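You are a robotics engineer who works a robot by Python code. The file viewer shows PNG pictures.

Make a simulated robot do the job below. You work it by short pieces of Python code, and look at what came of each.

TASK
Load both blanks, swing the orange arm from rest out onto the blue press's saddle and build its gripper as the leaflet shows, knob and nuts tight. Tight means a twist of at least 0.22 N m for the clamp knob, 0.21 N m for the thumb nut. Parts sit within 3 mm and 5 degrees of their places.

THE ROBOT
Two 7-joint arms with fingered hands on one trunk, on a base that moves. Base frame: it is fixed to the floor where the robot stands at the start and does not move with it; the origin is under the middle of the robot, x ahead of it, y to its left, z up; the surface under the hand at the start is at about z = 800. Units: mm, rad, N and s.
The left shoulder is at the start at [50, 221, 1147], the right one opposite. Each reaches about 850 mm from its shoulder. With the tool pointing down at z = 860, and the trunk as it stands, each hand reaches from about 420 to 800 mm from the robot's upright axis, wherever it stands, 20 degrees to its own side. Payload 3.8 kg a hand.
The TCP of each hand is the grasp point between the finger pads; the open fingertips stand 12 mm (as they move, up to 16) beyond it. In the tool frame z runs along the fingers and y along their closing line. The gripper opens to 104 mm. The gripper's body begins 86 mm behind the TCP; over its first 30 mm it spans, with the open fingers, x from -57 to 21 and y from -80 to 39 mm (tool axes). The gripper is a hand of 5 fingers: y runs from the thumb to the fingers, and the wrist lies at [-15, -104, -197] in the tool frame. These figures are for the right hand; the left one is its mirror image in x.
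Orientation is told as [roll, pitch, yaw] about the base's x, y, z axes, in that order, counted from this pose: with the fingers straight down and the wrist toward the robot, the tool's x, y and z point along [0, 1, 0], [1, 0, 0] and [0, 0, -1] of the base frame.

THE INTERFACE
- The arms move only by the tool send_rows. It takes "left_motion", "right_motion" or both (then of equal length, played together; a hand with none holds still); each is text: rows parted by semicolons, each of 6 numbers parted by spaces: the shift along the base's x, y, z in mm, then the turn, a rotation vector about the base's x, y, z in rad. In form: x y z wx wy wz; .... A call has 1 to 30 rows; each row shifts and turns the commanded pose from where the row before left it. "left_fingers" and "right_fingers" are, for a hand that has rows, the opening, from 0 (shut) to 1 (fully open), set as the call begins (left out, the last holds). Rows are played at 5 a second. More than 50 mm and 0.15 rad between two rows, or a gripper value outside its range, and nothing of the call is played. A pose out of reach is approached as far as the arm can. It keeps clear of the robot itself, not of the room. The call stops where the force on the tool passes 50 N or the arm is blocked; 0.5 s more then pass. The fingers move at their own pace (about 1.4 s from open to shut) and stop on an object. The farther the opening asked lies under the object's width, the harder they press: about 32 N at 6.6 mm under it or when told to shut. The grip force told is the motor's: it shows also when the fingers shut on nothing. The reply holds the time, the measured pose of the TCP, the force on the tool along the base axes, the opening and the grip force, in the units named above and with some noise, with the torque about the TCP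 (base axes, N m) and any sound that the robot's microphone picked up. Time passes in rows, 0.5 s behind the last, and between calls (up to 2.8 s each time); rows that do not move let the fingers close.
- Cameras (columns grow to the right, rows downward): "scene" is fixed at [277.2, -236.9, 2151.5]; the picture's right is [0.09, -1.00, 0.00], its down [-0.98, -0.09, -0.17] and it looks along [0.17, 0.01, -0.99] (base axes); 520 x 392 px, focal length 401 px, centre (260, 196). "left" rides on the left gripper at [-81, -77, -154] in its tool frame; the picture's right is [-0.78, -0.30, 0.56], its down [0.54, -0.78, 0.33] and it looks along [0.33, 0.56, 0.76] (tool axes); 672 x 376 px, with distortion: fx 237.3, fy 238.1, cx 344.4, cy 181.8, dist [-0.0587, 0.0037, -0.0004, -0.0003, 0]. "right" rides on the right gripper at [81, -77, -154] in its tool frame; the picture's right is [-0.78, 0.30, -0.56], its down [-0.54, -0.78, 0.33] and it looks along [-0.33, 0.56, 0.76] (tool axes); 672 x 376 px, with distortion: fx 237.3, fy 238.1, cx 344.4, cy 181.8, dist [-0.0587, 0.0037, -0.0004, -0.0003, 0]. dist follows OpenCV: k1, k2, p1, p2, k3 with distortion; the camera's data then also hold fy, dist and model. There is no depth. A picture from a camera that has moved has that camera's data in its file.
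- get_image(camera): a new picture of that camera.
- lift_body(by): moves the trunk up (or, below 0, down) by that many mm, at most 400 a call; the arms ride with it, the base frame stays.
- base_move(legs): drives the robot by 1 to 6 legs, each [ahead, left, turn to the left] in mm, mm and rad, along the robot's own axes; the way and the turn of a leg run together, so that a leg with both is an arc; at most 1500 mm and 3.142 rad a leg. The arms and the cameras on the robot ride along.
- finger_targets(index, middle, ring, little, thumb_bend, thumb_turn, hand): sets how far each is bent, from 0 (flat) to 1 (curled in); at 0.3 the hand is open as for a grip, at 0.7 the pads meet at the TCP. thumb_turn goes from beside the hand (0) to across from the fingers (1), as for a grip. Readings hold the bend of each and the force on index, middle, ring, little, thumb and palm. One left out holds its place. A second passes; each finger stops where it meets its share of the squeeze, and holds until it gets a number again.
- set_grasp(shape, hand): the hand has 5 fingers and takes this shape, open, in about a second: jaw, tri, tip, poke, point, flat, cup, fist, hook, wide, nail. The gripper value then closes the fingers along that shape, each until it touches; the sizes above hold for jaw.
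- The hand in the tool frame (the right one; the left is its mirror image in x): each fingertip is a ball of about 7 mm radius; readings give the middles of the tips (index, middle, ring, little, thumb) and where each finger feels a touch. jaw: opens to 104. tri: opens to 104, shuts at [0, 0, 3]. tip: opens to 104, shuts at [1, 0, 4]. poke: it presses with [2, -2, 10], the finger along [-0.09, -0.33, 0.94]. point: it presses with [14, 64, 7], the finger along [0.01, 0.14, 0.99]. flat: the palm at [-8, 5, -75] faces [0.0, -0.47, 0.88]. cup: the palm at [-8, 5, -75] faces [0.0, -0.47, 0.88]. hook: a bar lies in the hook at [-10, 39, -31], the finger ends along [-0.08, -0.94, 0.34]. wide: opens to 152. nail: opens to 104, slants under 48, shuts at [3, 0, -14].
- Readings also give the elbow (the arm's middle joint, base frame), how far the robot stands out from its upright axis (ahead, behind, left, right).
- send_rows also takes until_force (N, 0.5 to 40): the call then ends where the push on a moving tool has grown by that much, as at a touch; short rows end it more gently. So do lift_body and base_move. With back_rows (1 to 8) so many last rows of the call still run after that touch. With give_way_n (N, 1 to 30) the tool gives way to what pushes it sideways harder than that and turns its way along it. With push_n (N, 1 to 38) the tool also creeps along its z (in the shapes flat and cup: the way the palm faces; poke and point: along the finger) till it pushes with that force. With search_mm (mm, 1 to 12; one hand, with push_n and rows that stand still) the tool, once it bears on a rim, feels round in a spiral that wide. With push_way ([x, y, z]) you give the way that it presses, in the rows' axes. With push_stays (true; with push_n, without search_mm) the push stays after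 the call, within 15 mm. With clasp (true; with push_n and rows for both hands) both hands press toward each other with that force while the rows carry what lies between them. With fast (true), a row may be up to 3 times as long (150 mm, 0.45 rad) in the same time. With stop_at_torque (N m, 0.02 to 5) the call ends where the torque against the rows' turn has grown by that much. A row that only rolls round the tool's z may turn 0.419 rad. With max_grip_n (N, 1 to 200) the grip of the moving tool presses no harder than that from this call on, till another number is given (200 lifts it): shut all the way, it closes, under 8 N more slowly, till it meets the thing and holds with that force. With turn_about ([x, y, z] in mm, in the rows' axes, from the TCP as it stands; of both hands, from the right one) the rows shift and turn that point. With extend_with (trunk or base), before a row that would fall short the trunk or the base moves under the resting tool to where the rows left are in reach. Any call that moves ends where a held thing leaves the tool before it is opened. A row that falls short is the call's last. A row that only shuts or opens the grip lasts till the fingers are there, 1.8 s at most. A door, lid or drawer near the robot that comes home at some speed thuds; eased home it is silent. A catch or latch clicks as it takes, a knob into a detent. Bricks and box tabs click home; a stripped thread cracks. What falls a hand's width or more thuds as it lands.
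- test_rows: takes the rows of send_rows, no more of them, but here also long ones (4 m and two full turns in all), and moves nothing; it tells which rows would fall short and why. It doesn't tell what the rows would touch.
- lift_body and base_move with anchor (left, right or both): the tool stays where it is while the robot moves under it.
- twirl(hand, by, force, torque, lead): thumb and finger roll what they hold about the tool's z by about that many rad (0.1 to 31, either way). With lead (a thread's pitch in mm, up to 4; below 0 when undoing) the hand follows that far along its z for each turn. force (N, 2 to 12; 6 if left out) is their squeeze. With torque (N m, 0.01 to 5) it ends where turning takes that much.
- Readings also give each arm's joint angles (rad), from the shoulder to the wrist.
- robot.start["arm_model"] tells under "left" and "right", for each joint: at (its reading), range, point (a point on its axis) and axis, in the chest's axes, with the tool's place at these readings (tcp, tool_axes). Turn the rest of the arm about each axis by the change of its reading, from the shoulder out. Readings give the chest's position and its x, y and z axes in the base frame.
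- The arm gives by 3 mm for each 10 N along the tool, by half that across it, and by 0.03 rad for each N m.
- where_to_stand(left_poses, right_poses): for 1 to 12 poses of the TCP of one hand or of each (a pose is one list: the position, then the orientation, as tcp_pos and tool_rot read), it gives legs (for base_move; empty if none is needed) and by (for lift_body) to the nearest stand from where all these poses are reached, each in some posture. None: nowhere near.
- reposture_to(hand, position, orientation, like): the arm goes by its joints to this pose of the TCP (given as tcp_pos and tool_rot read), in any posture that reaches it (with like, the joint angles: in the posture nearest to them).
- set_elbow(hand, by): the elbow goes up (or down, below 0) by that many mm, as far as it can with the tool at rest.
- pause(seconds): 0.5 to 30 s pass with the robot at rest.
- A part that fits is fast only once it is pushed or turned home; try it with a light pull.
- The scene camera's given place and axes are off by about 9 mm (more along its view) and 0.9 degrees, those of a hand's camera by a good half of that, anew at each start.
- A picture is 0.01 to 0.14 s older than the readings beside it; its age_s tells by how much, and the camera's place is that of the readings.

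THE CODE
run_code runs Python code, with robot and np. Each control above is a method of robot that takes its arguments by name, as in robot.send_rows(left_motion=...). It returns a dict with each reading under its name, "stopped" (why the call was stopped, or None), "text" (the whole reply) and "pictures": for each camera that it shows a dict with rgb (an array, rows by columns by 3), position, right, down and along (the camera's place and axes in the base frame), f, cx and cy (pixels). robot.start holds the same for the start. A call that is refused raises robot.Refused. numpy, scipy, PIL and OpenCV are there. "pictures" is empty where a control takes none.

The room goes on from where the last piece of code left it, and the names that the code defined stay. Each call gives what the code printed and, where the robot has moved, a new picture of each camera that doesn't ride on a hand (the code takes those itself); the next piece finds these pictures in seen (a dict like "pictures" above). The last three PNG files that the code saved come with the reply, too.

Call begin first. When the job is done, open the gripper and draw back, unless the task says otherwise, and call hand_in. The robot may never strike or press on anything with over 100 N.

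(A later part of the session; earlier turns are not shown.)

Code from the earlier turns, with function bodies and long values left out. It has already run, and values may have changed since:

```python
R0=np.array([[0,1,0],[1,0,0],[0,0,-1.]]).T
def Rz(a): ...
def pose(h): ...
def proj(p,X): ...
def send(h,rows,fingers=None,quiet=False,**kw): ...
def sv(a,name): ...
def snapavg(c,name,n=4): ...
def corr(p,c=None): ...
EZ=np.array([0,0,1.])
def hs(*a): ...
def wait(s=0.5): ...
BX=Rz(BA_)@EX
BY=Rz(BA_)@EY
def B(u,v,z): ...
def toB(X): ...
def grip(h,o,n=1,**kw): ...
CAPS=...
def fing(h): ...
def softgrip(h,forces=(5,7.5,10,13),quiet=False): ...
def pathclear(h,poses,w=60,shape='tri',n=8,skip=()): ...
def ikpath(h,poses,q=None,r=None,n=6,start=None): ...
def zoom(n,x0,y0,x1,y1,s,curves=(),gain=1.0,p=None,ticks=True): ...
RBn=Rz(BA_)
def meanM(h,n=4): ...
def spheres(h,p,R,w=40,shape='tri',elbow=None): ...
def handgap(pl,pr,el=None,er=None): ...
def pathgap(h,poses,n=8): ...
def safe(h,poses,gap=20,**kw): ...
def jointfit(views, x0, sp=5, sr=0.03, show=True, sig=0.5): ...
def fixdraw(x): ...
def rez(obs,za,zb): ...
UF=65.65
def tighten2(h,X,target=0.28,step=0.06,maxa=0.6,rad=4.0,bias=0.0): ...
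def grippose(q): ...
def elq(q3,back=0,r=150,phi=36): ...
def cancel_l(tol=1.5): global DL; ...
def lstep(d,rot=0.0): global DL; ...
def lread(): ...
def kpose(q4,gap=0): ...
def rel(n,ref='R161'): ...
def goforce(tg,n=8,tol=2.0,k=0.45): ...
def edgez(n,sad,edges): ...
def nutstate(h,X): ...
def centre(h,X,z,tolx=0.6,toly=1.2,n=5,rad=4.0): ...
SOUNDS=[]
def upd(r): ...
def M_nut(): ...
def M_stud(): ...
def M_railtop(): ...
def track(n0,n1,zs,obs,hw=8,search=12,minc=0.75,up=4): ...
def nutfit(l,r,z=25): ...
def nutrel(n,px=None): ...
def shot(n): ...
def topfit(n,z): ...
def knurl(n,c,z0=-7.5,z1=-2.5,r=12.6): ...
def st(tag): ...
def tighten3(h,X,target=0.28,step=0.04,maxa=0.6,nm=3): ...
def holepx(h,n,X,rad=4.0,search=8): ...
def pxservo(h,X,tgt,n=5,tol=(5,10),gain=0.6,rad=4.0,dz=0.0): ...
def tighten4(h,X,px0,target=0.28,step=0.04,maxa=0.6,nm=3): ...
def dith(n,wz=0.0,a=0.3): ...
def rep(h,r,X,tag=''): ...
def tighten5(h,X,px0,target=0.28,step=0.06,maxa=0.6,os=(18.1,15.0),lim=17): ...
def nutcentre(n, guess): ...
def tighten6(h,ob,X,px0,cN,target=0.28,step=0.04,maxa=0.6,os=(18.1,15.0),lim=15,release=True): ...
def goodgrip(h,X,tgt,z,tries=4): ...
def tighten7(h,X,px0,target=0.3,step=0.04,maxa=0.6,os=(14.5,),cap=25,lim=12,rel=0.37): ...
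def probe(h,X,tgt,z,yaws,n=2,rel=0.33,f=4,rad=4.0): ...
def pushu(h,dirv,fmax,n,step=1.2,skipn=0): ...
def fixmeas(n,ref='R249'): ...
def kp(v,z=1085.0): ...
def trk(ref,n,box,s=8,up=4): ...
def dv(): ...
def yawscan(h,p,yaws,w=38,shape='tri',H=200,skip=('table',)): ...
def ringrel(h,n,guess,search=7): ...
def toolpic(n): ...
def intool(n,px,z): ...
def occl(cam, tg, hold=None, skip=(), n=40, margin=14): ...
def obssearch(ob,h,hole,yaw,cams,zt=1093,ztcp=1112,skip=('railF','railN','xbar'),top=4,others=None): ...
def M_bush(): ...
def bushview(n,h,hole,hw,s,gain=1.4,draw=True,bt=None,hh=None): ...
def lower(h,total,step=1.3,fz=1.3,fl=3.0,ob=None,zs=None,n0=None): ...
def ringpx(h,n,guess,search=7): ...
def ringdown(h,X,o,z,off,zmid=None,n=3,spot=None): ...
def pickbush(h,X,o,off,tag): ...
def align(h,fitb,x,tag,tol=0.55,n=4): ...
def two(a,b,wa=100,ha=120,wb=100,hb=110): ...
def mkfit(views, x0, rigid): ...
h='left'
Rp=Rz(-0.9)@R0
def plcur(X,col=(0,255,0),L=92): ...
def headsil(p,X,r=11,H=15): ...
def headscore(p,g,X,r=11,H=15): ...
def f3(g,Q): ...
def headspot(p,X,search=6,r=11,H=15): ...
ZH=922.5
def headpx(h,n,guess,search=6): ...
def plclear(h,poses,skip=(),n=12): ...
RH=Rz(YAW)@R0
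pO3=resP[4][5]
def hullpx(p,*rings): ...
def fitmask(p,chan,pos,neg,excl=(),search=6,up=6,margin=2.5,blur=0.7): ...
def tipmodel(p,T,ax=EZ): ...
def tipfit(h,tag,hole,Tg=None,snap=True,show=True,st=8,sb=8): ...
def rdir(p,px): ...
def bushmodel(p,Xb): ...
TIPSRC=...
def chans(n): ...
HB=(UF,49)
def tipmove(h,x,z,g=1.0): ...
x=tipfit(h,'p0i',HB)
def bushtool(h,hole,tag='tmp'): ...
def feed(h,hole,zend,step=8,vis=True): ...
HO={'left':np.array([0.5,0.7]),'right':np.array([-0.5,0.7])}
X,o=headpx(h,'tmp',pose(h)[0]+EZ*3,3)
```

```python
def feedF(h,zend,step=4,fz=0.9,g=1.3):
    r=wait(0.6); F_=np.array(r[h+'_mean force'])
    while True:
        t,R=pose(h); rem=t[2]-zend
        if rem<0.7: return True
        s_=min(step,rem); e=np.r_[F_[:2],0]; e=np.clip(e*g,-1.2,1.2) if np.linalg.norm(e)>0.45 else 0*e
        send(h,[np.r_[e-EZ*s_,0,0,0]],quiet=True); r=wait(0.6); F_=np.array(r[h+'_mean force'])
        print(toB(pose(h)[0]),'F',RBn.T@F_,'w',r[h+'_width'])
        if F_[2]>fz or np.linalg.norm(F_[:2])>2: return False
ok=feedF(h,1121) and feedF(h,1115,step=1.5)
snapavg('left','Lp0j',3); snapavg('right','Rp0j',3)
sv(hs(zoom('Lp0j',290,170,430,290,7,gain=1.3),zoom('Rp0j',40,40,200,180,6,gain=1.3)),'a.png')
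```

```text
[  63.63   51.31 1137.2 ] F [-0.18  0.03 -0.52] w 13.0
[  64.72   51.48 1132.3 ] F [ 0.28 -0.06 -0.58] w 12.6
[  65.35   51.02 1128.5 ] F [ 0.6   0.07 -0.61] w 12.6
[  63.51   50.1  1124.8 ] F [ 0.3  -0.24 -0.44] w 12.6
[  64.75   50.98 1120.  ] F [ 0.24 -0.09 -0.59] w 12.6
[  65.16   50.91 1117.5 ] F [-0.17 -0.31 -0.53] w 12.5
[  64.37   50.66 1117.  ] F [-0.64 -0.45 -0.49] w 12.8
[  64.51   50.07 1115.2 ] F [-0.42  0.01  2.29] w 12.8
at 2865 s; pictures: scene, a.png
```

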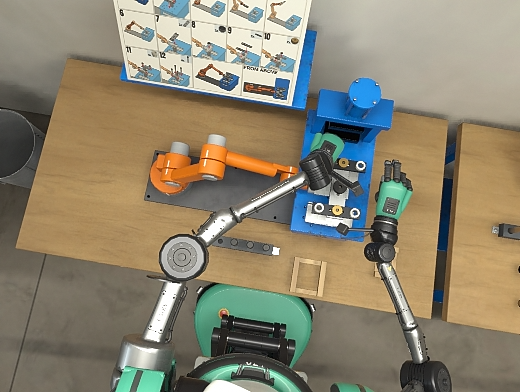

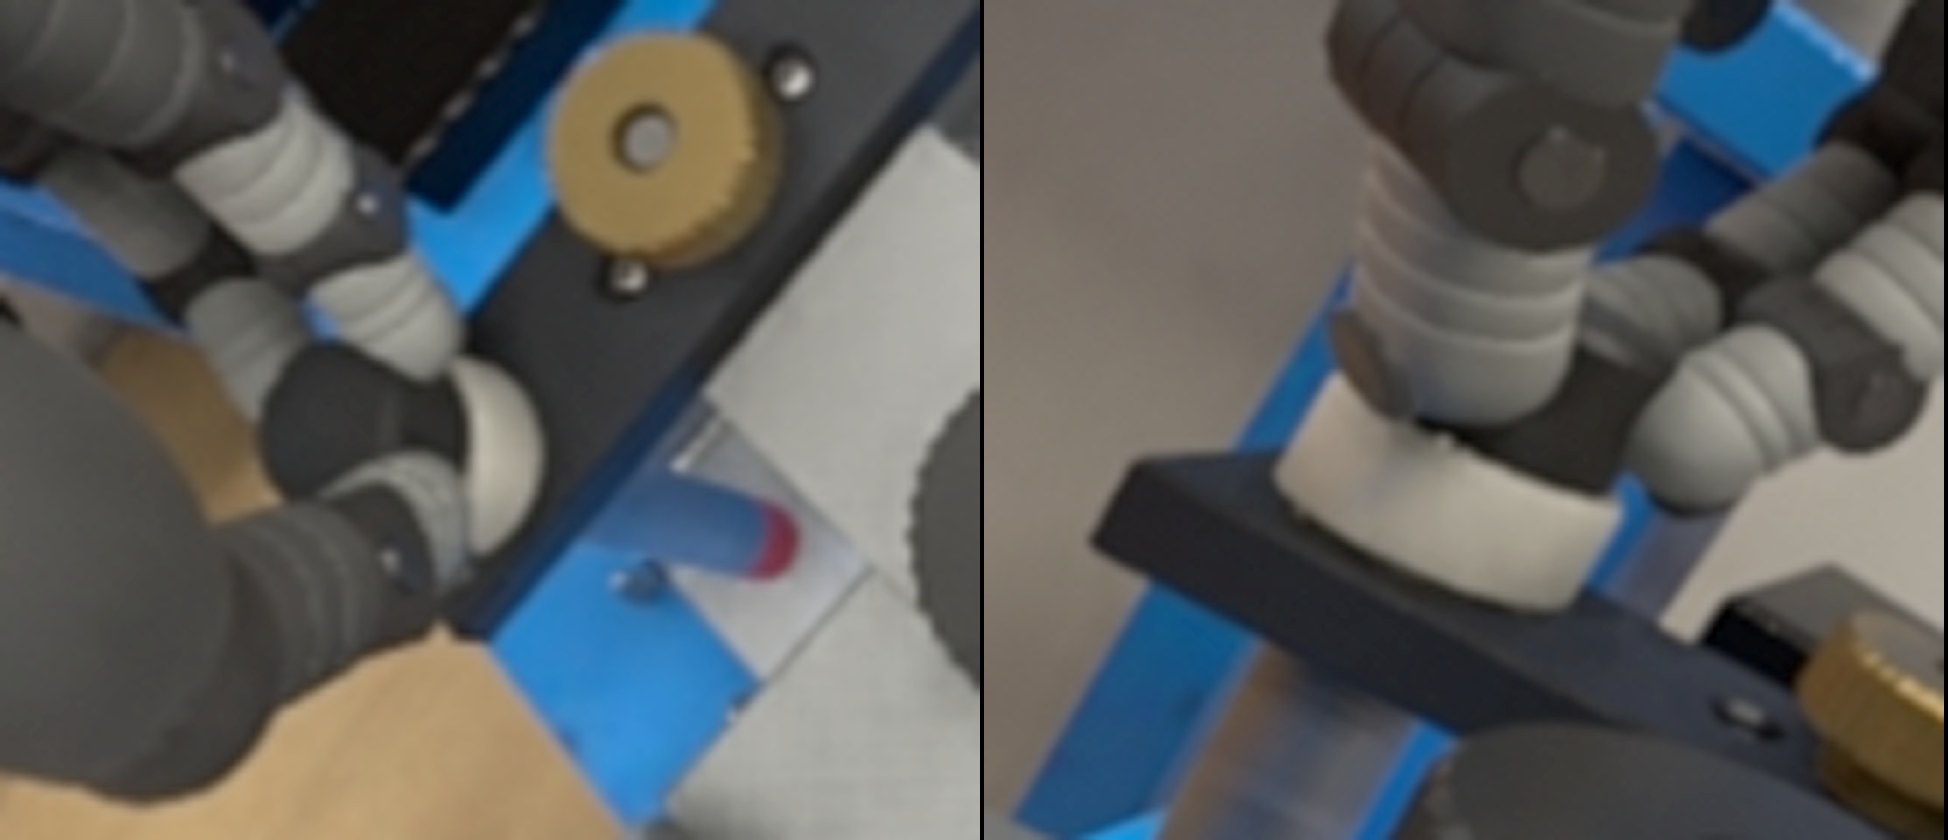

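```python
send(h,[np.r_[0,0,1.2,0,0,0]],quiet=True); grip(h,0.2,n=3); grip(h,0.33,n=3); wait(0.5); fing(h)
send(h,[np.r_[0,0,6,0,0,0]]*8,until_force=3,quiet=True); wait(0.6)
CAPS['plFp']=(np.array([UF,49,1000.]),np.array([UF,49,1106.]),11.5)
snapavg('left','Lp0k',3); snapavg('right','Rp0k',3)
sv(hs(zoom('Lp0k',310,160,450,280,7,gain=1.3),zoom('Rp0k',40,40,200,180,6,gain=1.3)),'a.png'); print(SOUNDS)
```

```text
left w 34.2 g 0.0 ff [0.1, 0.0, 0.0, 0.1, 0.0, 0.1] tips [[-9.0, 23.4, 4.5], [8.0, 23.5, 3.1], [0.4, -25.2, 3.3]] F [-0.12, -0.13, -0.15] M [0.0, -0.01, -0.01]
[]
at 2871 s; pictures: scene, a.png
```

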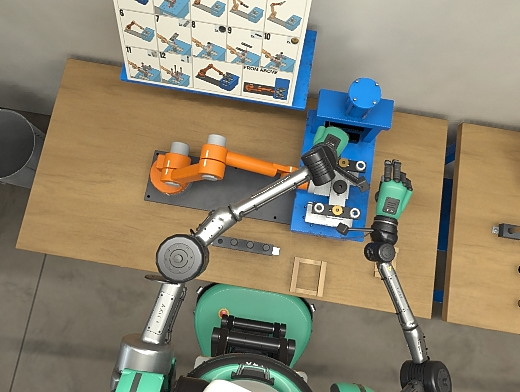

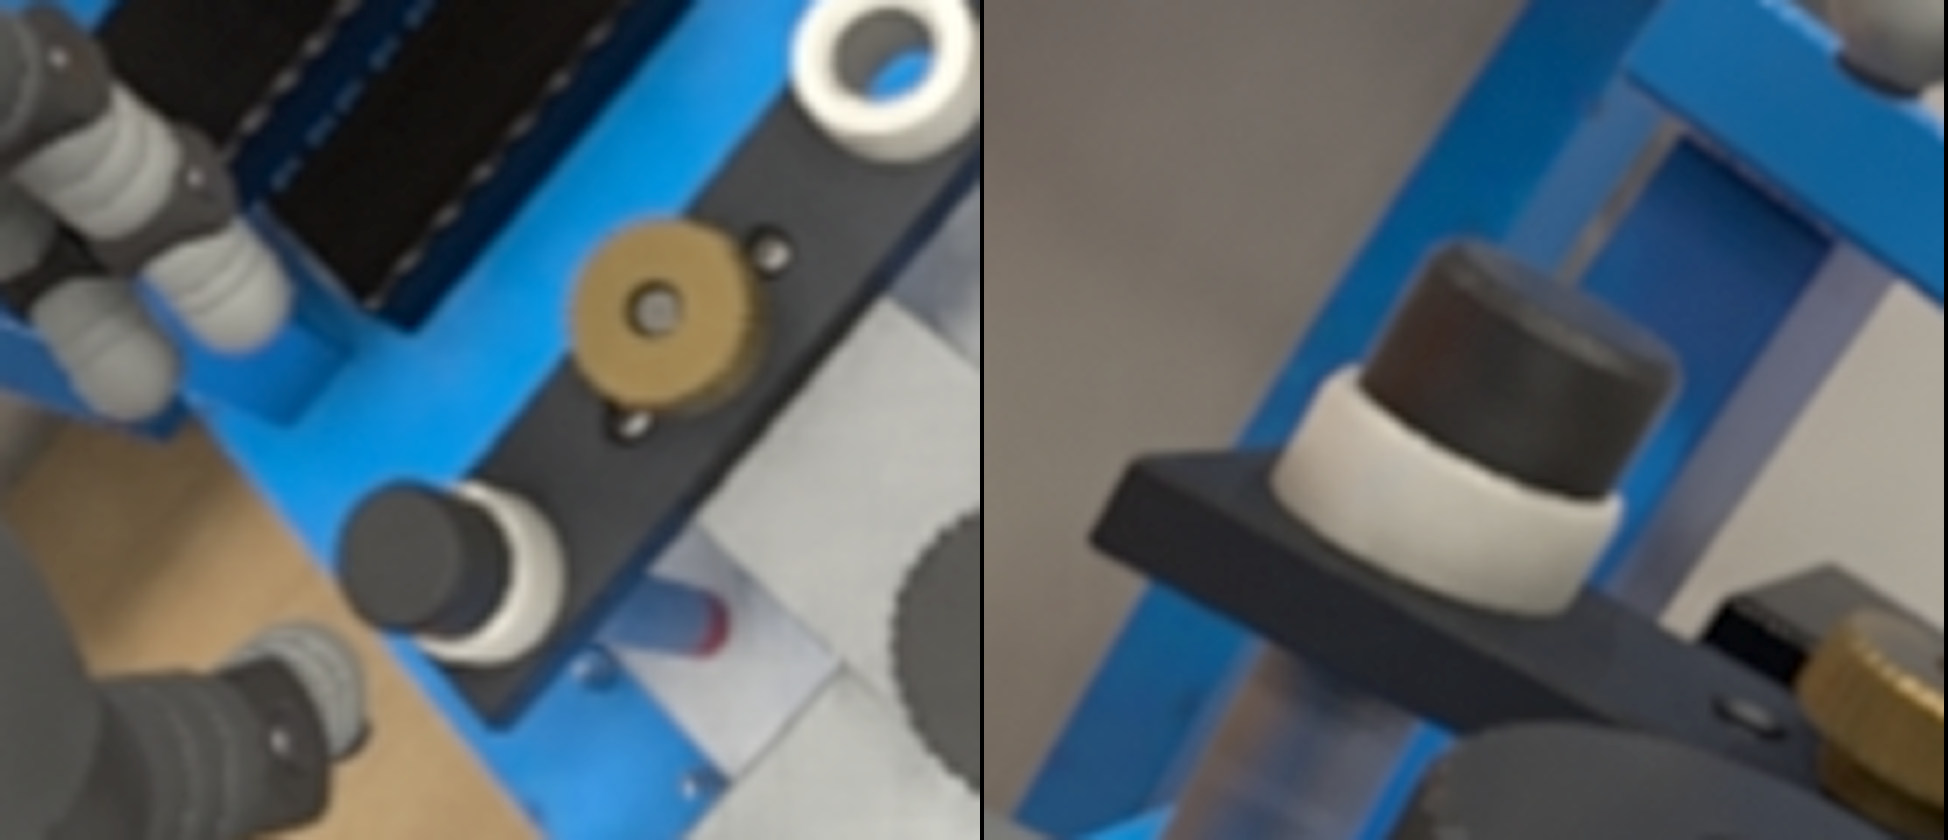

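```python
t,R=pose(h); N=B(-186,269,ZH)
ps=[(t+EZ*40,R),(B(-60,100,1215),RH),(B(-190,240,1200),Rp),(np.r_[N[:2],1040],Rp),(np.r_[N[:2],965],Rp)]
print(ikpath(h,ps)[2],pathclear(h,ps,w=40,shape='tri',skip=('table',)),pathgap(h,ps))
grip(h,0.37,n=1)
safe(h,ps,w=40,shape='tri',minc=15,skip=('table',)); wait(0.6)
X,o=headpx(h,'Lp1a',N,5)
sv(zoom('Lp1a',290,130,450,290,6,plcur(X),gain=1.6),'a.png')
```

```text
0.18395015422358307 [(47, 'cyl', 'finger'), (47, 'cyl', 'finger'), (120, 'bushNp', 'finger'), (86, 'o_el', 'knuckle'), (47, 'plg2', 'finger')] (111, 'finger', 'cam')
hand gap (111, 'finger', 'cam')
left [ 574.5 -403.3 1204.7] elbow [265.9, -101.1, 1357.2] [(47, 'cyl', 'finger'), (62, 'shelf', 'knuckle')]
left [ 453.  -343.  1214.5] elbow [267.2, 25.1, 1377.9] [(120, 'bushNp', 'finger'), (123, 'o_wr', 'finger')]
left [ 330.1 -199.3 1198.6] elbow [165.1, 197.0, 1342.8] [(133, 'o_el', 'knuckle'), (141, 'o_up', 'knuckle')]
left [ 336.2 -168.8 1041.7] elbow [141.5, 216.3, 1295.7] [(86, 'o_el', 'knuckle'), (94, 'o_up', 'knuckle')]
left [ 339.3 -170.3  965.8] elbow [147.8, 200.1, 1263.4] [(48, 'plg2', 'finger'), (54, 'plg1', 'finger')]
Lp1a score 83 head [-186.73  269.14  922.5 ] in tool [-0.47 -1.25 43.5 ] t [-184.02  267.83  966.  ]
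at 2881 s; pictures: scene, a.png
```

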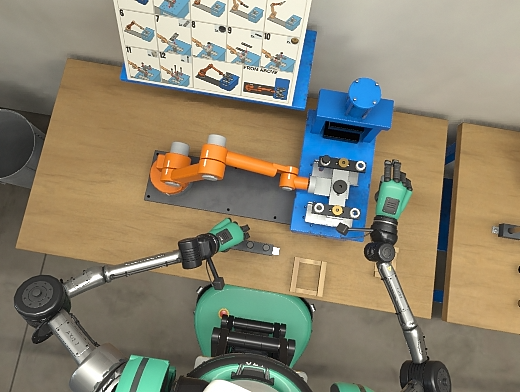

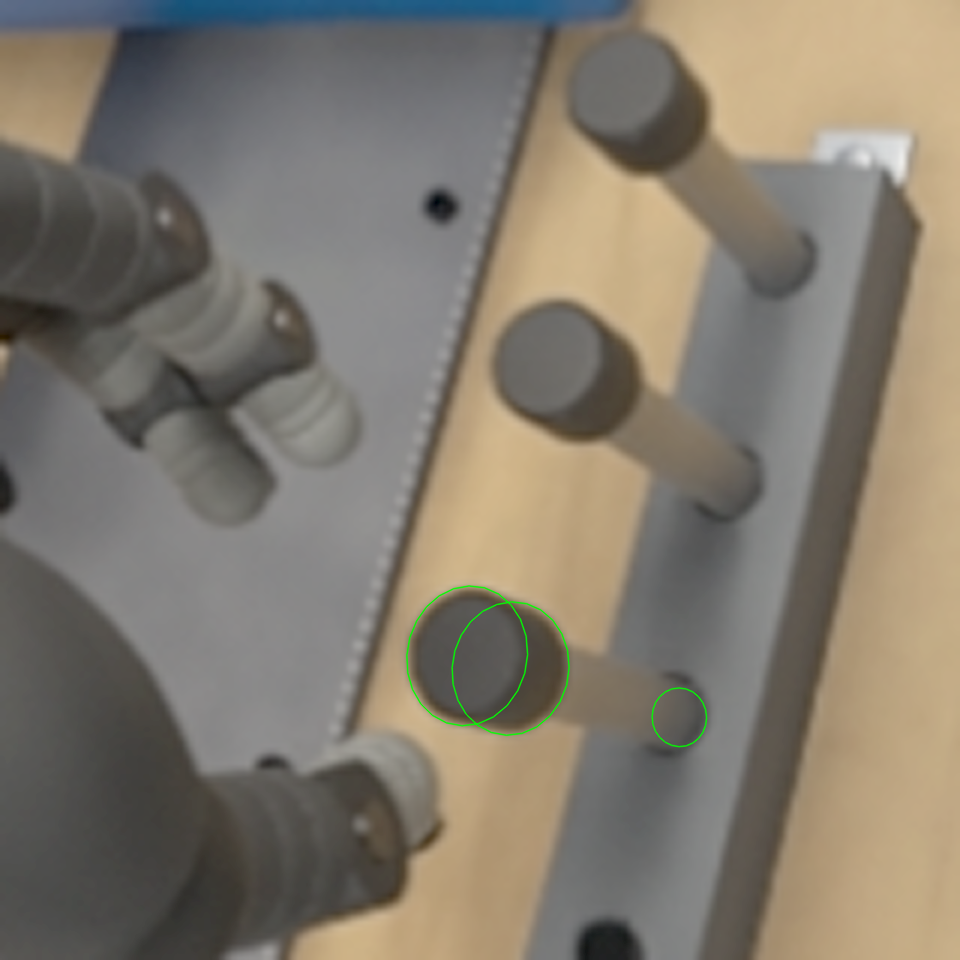

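```python
def pickpl(h,X,o,off,tag):
    X,o=ringdown(h,X,o,ZH-3.5,np.array(off),zmid=940,spot=headpx); snapavg(h,tag+'c',3)
    grip(h,0.28,n=2,max_grip_n=3); softgrip(h,(3,4,5.5,7)); snapavg(h,tag+'d',3); dz=ZH-pose(h)[0][2]
    r=send(h,[np.r_[0,0,2.5,0,0,0]]*4+[np.r_[0,0,4,0,0,0]]*12,until_force=3,quiet=True); print(r['stopped']); wait(0.8); fing(h)
    X,o=headpx(h,tag+'e',pose(h)[0]+EZ*dz,3); HO[h]=o[:2]
    b=(290,170,430,290) if h=='left' else (258,170,398,290)
    sv(hs(*[zoom(tag+k,*b,4,gain=1.5) for k in 'cde']),'a.png')
pickpl(h,X,o,(0.5,0.0),'Lp1'); del CAPS['plg1']
```

```text
tmp score 78 head [-187.44  268.26  922.5 ] in tool [ 0.64 -0.49 16.5 ] t [-185.57  268.64  939.  ]
tmp score 80 head [-186.15  269.67  922.5 ] in tool [ 1.44 -0.03 -3.3 ] t [-186.26  268.4   919.2 ]
tmp score 81 head [-185.65  268.29  922.5 ] in tool [ 1.11 -0.16 -3.9 ] t [-186.12  267.7   918.6 ]
left w 13.4 g 4.5 ff [2.7, 3.0, 0.0, 0.1, 5.1, 0.1] tips [[-8.3, 12.7, 4.9], [8.4, 15.4, 3.8], [0.0, -17.7, 2.7]] F [-0.05, -0.49, 0.44] M [-0.01, 0.0, 0.02] left_touch=[[-6.0, 7.6, 3.3], [6.1, 10.1, 4.3], None, None, [0.5, -10.7, 3.1]]
None
left w 14.9 g 6.9 ff [3.1, 3.9, 0.0, 0.0, 6.9, 0.1] tips [[-9.1, 11.6, 3.8], [9.2, 14.3, 3.5], [-0.1, -15.9, 3.3]] F [0.01, 0.15, -0.73] M [-0.02, 0.0, 0.0] left_touch=[[-6.3, 7.3, 3.8], [6.2, 10.0, 2.8], None, None, [-0.1, -10.9, 1.9]]
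Lp1e score 55 head [-185.03  269.57  980.1 ] in tool [ 1.95  0.95 -3.8 ] t [-186.52  269.48  976.3 ]
at 2896 s; pictures: scene, a.png
```

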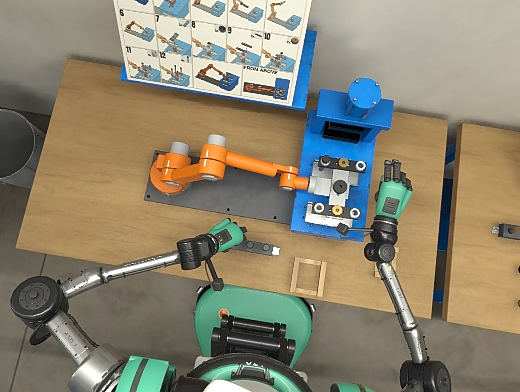

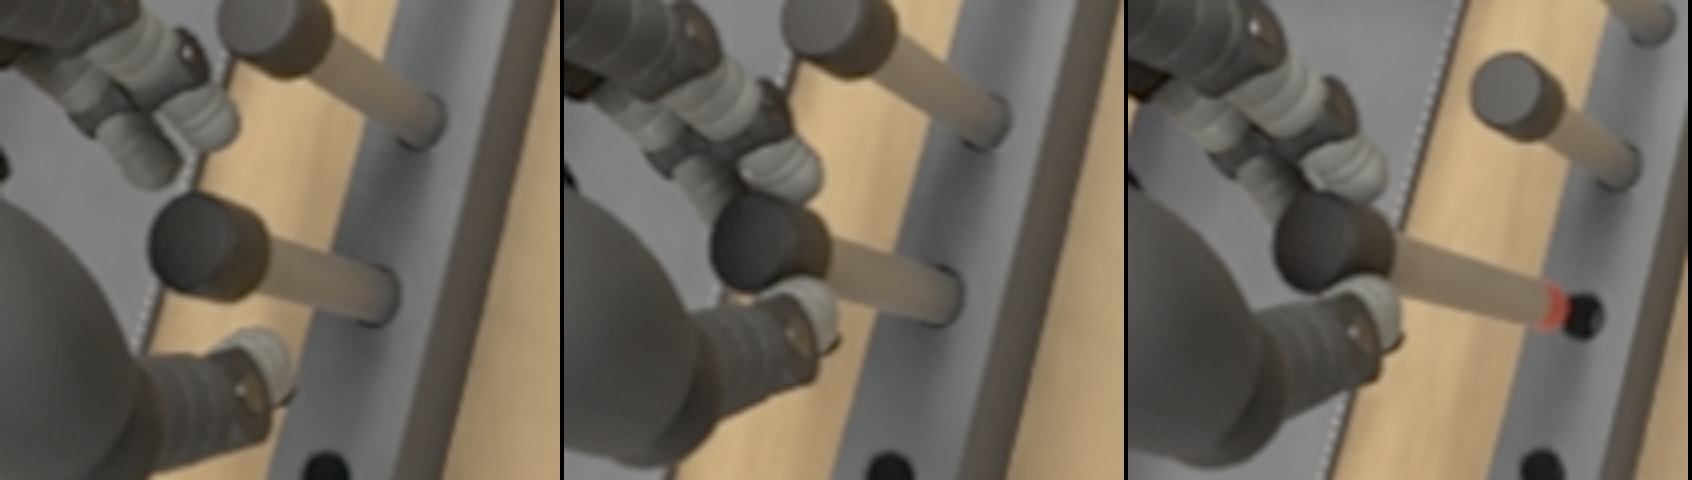

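```python
HOLE=(-UF,47.5); YAW=-0.4; RH=Rz(YAW)@R0
cams=[(HOLE[0]+d*np.cos(a),HOLE[1]+d*np.sin(a),z) for d in (110,140,170) for a in np.radians([-55,-70,-90,-110,-125,-140,-160]) for z in (1130,1150)]
cams=[tuple(np.round(c).tolist()) for c in cams]
oth=[(B(*HOLE,z),RH) for z in (1112,1150,1190,1230,1260)]
resP=obssearch('right','left',HOLE,YAW,cams,zt=1106,ztcp=1228,skip=('railF','railN','xbar','bushNp'),others=oth,top=14)
t,R=pose(h)
ps=[(np.r_[t[:2],1040],R),(np.r_[t[:2]+[-10,-5],1255],R),(B(-150,150,1255),Rz(-0.6)@R0),(B(HOLE[0],HOLE[1]+1.5,1255),RH)]
print(ikpath(h,ps)[2],pathclear(h,ps,w=25,shape='tri'),plclear(h,ps))
```

```text
(113, (-129.0, -43.0, 1130.0), (19.8, 'nutN'), (25, 'knob', 'thumb'), 33) [  46.95   15.48 1172.76] [ 0.03 -1.36  0.69]
(113, (-150.0, -23.0, 1130.0), (26.7, 'nutN'), (40, 'knob', 'thumb'), 49) [  36.51  -39.64 1163.82] [-0.4  -1.21  0.65]
(113, (-169.0, 10.0, 1130.0), (33.2, 'nutN'), (43, 'bushNm', 'thumb'), 33) [   7.98  -33.77 1184.48] [-0.5  -1.35  0.62]
(118, (-66.0, -62.0, 1150.0), (14.8, 'nutN'), (32, 'railN', 'wrist'), 66) [-189.64   37.44 1044.97] [1.52 1.17 0.5 ]
(118, (-150.0, -23.0, 1150.0), (28.8, 'nutN'), (44, 'knob', 'thumb'), 38) [  39.18  -33.04 1167.79] [-0.49 -1.05  0.75]
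(118, (-169.0, 10.0, 1150.0), (34.0, 'nutN'), (49, 'bushNm', 'thumb'), 37) [   3.12  -69.73 1165.02] [-0.75 -0.79  0.56]
(119, (-103.0, -56.0, 1150.0), (18.1, 'nutN'), (39, 'bushNm', 'cam'), 71) [-191.95   92.87 1071.7 ] [1.97 1.33 0.5 ]
(119, (-129.0, -43.0, 1150.0), (23.4, 'nutN'), (34, 'body', 'finger'), 72) [-169.03   98.52 1029.27] [ 1.38  1.06 -0.18]
(142, (-66.0, -92.0, 1130.0), (5.9, 'nutN'), (28, 'bushNm', 'cam'), 40) [  59.33   40.84 1183.4 ] [-0.74 -1.24  1.86]
(142, (-114.0, -84.0, 1130.0), (11.4, 'nutN'), (39, 'bed', 'palm'), 106) [-192.56   55.06 1026.57] [1.56 1.17 0.16]
(142, (-146.0, -67.0, 1130.0), (18.9, 'nutN'), (38, 'bushFm', 'thumb'), 60) [  42.62  -47.96 1146.33] [-0.5  -1.03  0.91]
(142, (-173.0, -42.0, 1130.0), (26.2, 'nutN'), (42, 'bushNm', 'thumb'), 63) [  12.52  -60.78 1167.89] [-0.36 -1.26  0.61]
(142, (-197.0, -0.0, 1130.0), (33.0, 'nutN'), (45, 'bushNm', 'thumb'), 42) [ -22.43  -45.33 1190.63] [-0.56 -1.4   0.67]
(146, (-66.0, -92.0, 1150.0), (11.7, 'nutN'), (42, 'bushNm', 'cam'), 33) [  55.79   48.52 1190.33] [-0.72 -1.1   1.86]
0.1722778228765116 [(58, 'plg2', 'finger'), (85, 'o_el', 'knuckle'), (161, 'o_el', 'knuckle'), (151, 'knob', 'finger')] [(16, 'rack'), (30, 'plg2'), (112, 'railN'), (23, 'bushNp')]
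at 2896 s; pictures: none, as the robot has not moved
```

```python
pO4=resP[11][5]
po=[(pO3[0]+np.array([-10,-40,60]),pO3[1]),(pO4[0]+np.array([0,-40,30]),pO4[1]),pO4]
pc=pathclear('right',po,w=35,shape='tri'); print(ikpath('right',po)[2],pc,pathgap('right',po))
assert min(c[0] for c in pc)>25
safe('right',po,w=35,shape='tri',minc=15)
safe(h,ps,w=25,shape='tri',minc=15); wait(0.7); fing(h)
HB=(-UF,49)
x=tipfit(h,'p1g',HB)
```

```text
0.5255251878498288 [(38, 'nutN', 'cam'), (89, 'bushNm', 'thumb'), (43, 'bushNm', 'thumb')] (249, 'finger', 'cam')
hand gap (249, 'finger', 'cam')
right [ 544.6 -604.6 1178.2] elbow [31.0, -715.8, 1164.2] [(96, 'bushNm', 'cam'), (101, 'nutN', 'cam')]
right [ 516.1 -550.9 1198.5] elbow [-10.4, -643.9, 1081.4] [(90, 'bushNm', 'thumb'), (93, 'railN', 'thumb')]
right [ 514.7 -510.4 1168.9] elbow [-14.2, -608.6, 1059.7] [(44, 'bushNm', 'thumb'), (49, 'railN', 'thumb')]
hand gap (80, 'finger', 'finger')
left [ 337.6 -168.9 1040.1] elbow [141.4, 214.4, 1291.8] [(86, 'o_el', 'knuckle'), (94, 'o_up', 'knuckle')]
left [ 326.5 -173.9 1254.4] elbow [147.9, 205.3, 1360.0] [(161, 'o_el', 'knuckle'), (169, 'o_up', 'knuckle')]
left [ 365.9 -290.4 1257.7] elbow [235.7, 101.2, 1399.6] [(181, 'bushNp', 'finger'), (186, 'railN', 'finger')]
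left [ 443.3 -395.7 1251.8] elbow [265.4, -24.7, 1411.5] [(148, 'knob', 'finger'), (149, 'nutN', 'finger')]
left w 14.8 g 7.2 ff [3.3, 4.3, 0.0, 0.0, 6.6, 0.0] tips [[-9.1, 11.6, 3.8], [9.0, 14.4, 2.6], [0.0, -16.5, 2.5]] F [0.18, 0.12, -0.52] M [0.02, 0.01, 0.01] left_touch=[[-5.9, 7.6, 3.4], [7.0, 9.7, 2.6], None, None, [0.7, -10.8, 3.0]]
tip offset [ 1.62 -2.18 39.97] miss [0.65 0.13] scores [0.94, 0.89, 0.82, 0.57] tcp [ -66.29   49.41 1252.2 ]
at 2908 s; pictures: scene, a.png
```

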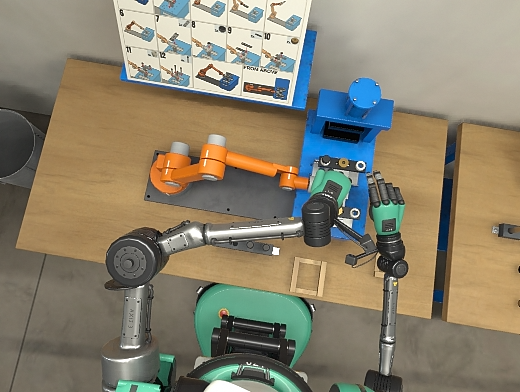

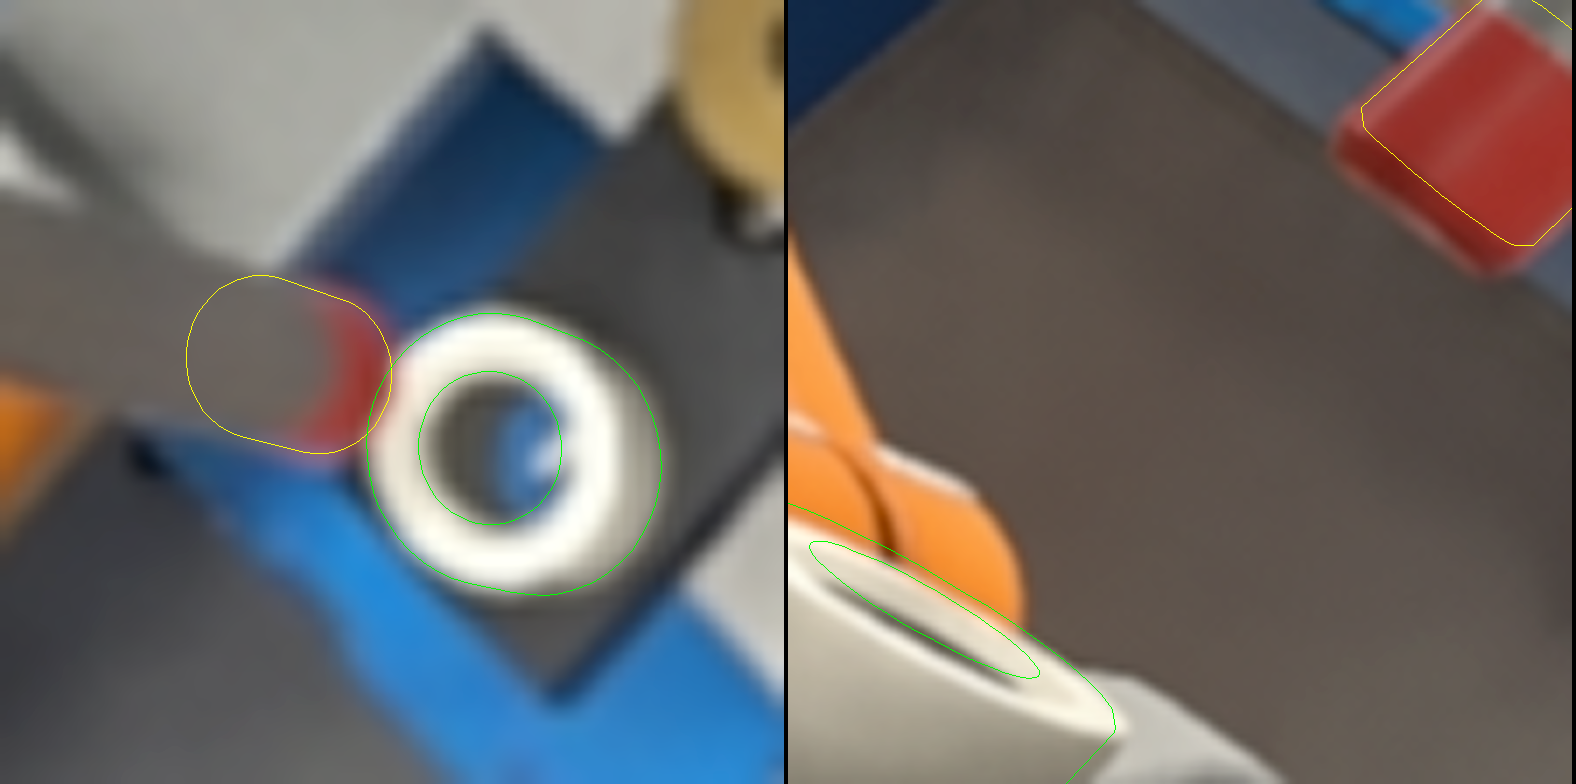

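```python
TIPSRC=TIPSRC.replace('else 2*st','else 3*st').replace('else 2*sb','else 3*sb').replace('hw=28 if c==h else 56; s=14 if c==h else 7','hw=28 if c==h else 65; s=14 if c==h else 6'); exec(TIPSRC)
x=tipfit(h,'p1g',HB,show=False,snap=False)
tipmove(h,x,20); x=tipfit(h,'p1h',HB,show=False)
tipmove(h,x,8,0.8); x=tipfit(h,'p1h',HB)
```

```text
tip offset [ 1.62 -2.18 39.97] miss [0.65 0.13] scores [0.94, 0.89, 0.82, 0.57] tcp [ -66.29   49.41 1252.2 ]
tip offset [ 1.18  0.99 18.77] miss [0.49 0.11] scores [0.96, 0.91, 0.84, 0.56] tcp [ -66.11   51.42 1232.7 ]
tip offset [-0.12 -0.21  7.84] miss [0.47 0.11] scores [0.95, 0.96, 0.87, 0.59] tcp [ -66.97   50.77 1220.2 ]
at 2911 s; pictures: scene, a.png
```

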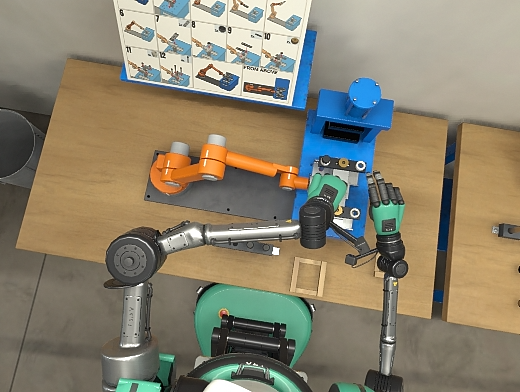

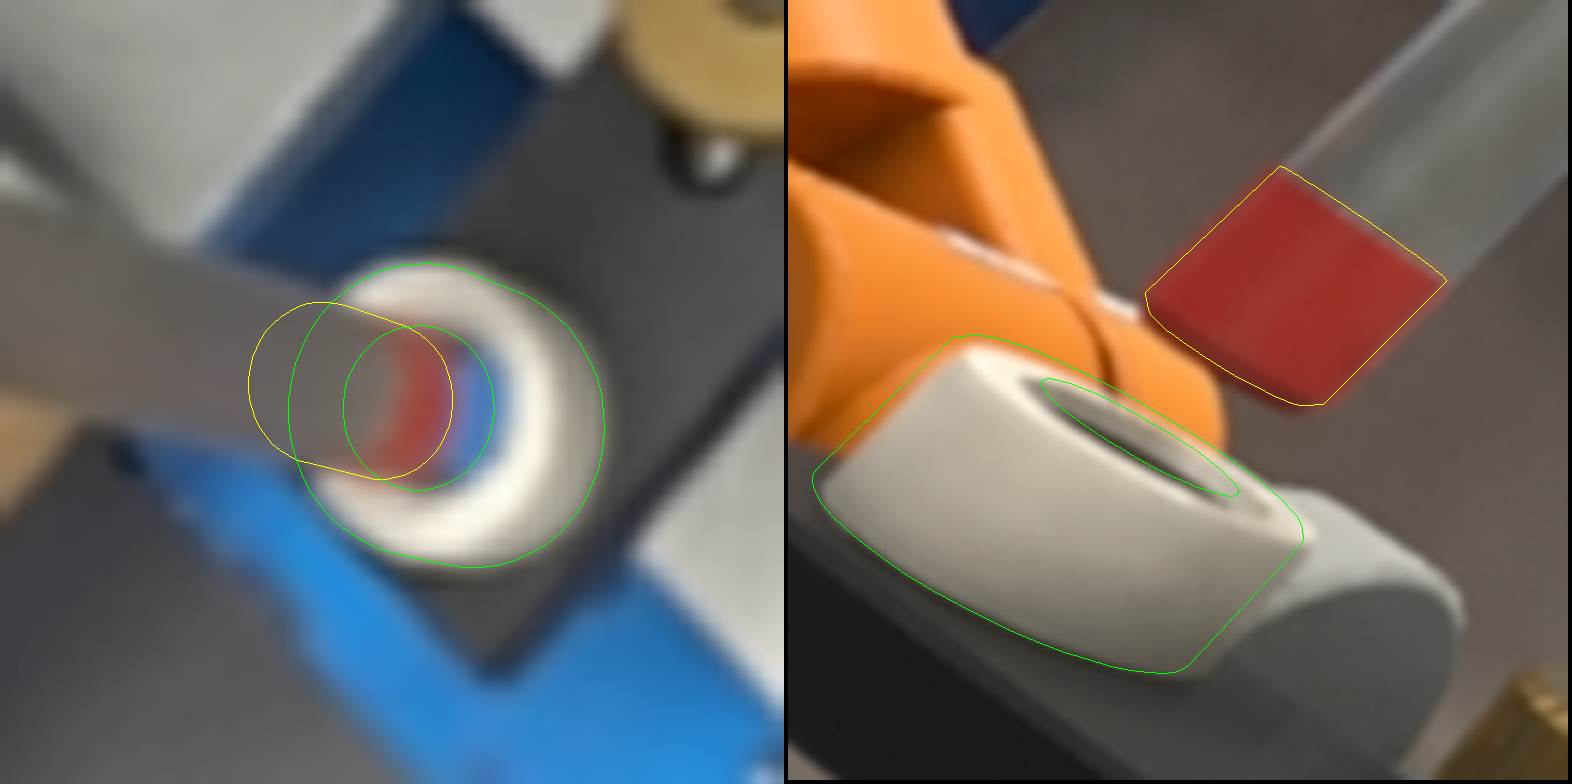

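```python
bias=np.array([-0.4,0.5,0])
tipmove(h,x+bias,3.5,0.8); x=tipfit(h,'p1h',HB,show=False)
if np.abs((x+bias)[:2]).max()>0.6: tipmove(h,x+bias,3.0,0.7); x=tipfit(h,'p1h',HB,show=False)
ok,d=lower(h,x[2]+7,step=1.75,fz=0.9,fl=1.5)
x=tipfit(h,'p1i',HB)
```

```text
tip offset [ 0.22 -0.71  3.98] miss [0.41 0.1 ] scores [0.95, 0.94, 0.91, 0.57] tcp [ -68.47   50.78 1217.6 ]
down 1.8 [ -67.25   52.05 1215.6 ] F [-0.02 -0.21 -1.05] w 14.7
down 3.5 [ -68.38   50.88 1213.8 ] F [-0.21 -0.11 -0.66] w 14.7
down 5.2 [ -68.4    51.28 1212.2 ] F [-0.17  0.32 -0.76] w 12.9
down 7.0 [ -67.36   50.65 1210.9 ] F [ 0.24  0.   -0.99] w 12.9
down 8.8 [ -66.71   51.39 1208.1 ] F [ 0.02  0.26 -0.52] w 12.9
down 10.5 [ -66.8    51.28 1206.6 ] F [-0.07  0.2  -0.58] w 12.9
down 11.0 [ -66.8    51.28 1206.6 ] F [ 0.35 -0.19 -0.44] w 13.8
tip offset [-0.67 -1.13 -2.25] miss [0.92 0.24] scores [0.97, 0.91, 0.46, 0.58] tcp [ -66.8    51.28 1206.6 ]
at 2920 s; pictures: scene, a.png
```

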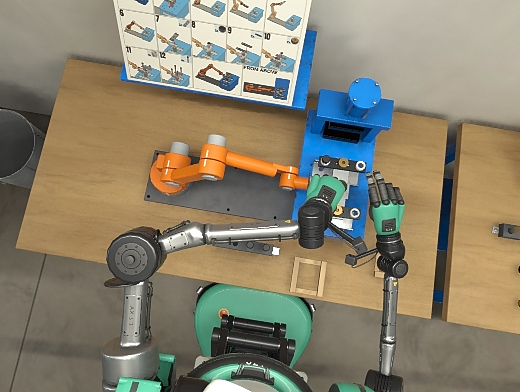

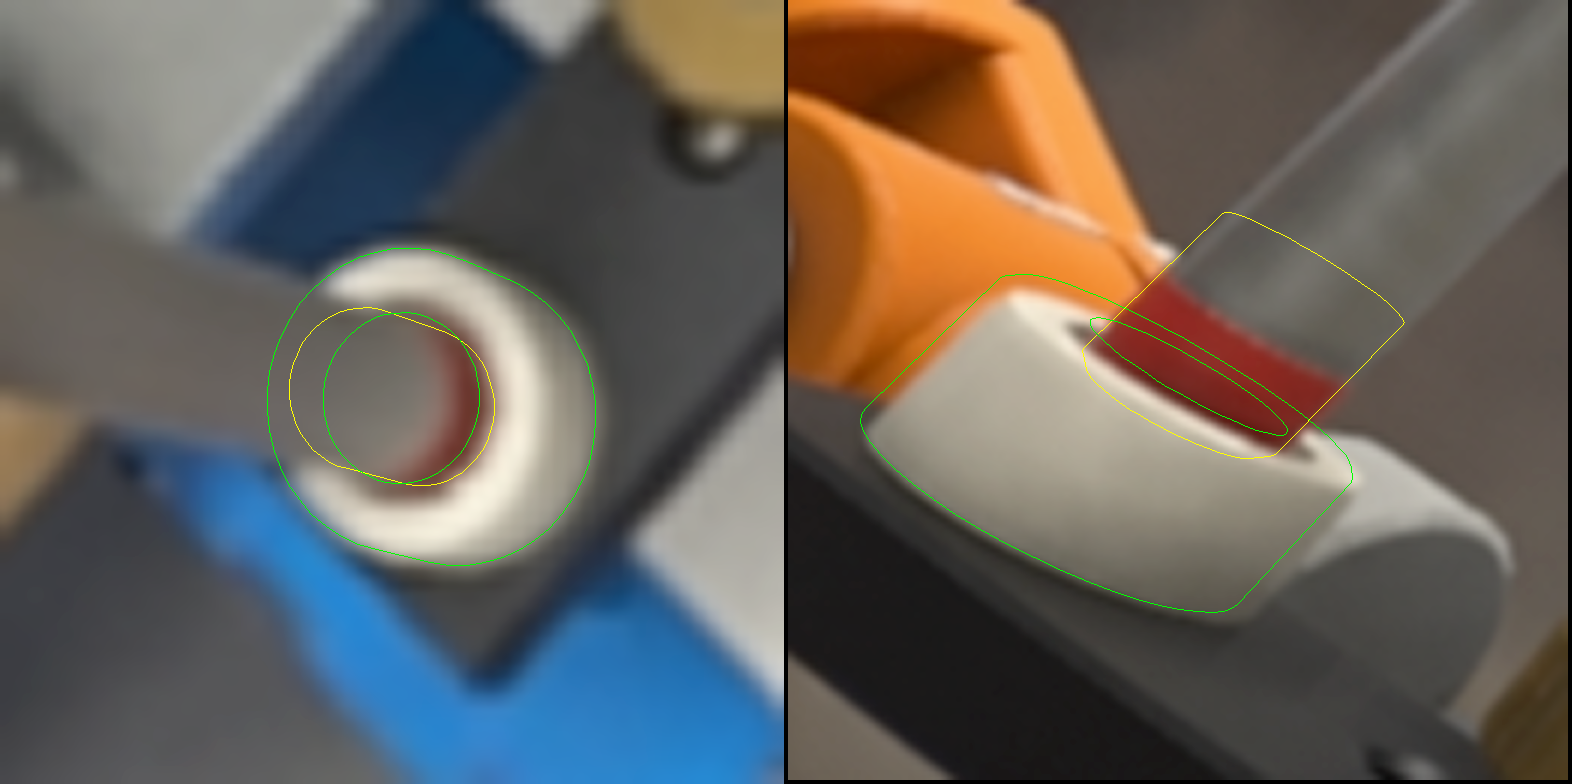

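```python
ok=feedF(h,1122,step=6) and feedF(h,1114.5,step=1.3,fz=0.4)
snapavg('left','Lp1j',3); snapavg('right','Rp1j',3)
sv(hs(zoom('Lp1j',290,170,430,290,7,gain=1.3),zoom('Rp1j',40,70,200,210,6,gain=1.3)),'a.png')
```

```text
[ -67.82   51.62 1199.3 ] F [-0.38 -0.15 -0.86] w 13.2
[ -66.6    51.29 1194.6 ] F [ 0.33 -0.16 -0.47] w 13.2
[ -67.58   50.83 1188.2 ] F [ 0.08 -0.5  -0.35] w 13.2
[ -67.21   51.36 1181.4 ] F [-0.31 -0.26 -0.52] w 13.8
[ -68.36   50.49 1174.8 ] F [-0.16 -0.04 -0.66] w 13.8
[ -67.94   50.31 1171.3 ] F [ 0.01 -0.37 -0.36] w 13.8
[ -68.74   50.26 1164.3 ] F [ 0.05  0.51 -0.56] w 13.8
[ -68.1   51.3 1157.7] F [-0.02  0.19 -0.96] w 13.8
[ -67.53   51.74 1151.1 ] F [-0.27  0.2  -0.53] w 13.8
[ -67.49   51.04 1144.7 ] F [-0.18 -0.48 -0.45] w 13.1
[ -68.48   50.88 1139.3 ] F [-0.02 -0.   -0.27] w 13.0
[ -66.97   49.07 1134.8 ] F [-0.14 -0.19 -0.39] w 13.0
[ -68.43   51.68 1128.  ] F [-0.2  -0.37 -0.6 ] w 12.4
[ -67.99   51.01 1121.1 ] F [-0.34 -0.28 -0.55] w 12.4
[ -68.56   50.47 1121.5 ] F [-0.56 -0.79 -0.49] w 12.1
[ -68.66   50.57 1119.5 ] F [-0.36  0.01 -0.45] w 12.4
[ -68.73   49.96 1118.4 ] F [ 0.13 -0.06 -0.56] w 12.1
[ -69.67   49.   1115.  ] F [-0.12 -0.37 -0.81] w 12.5
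at 2943 s; pictures: scene, a.png
```

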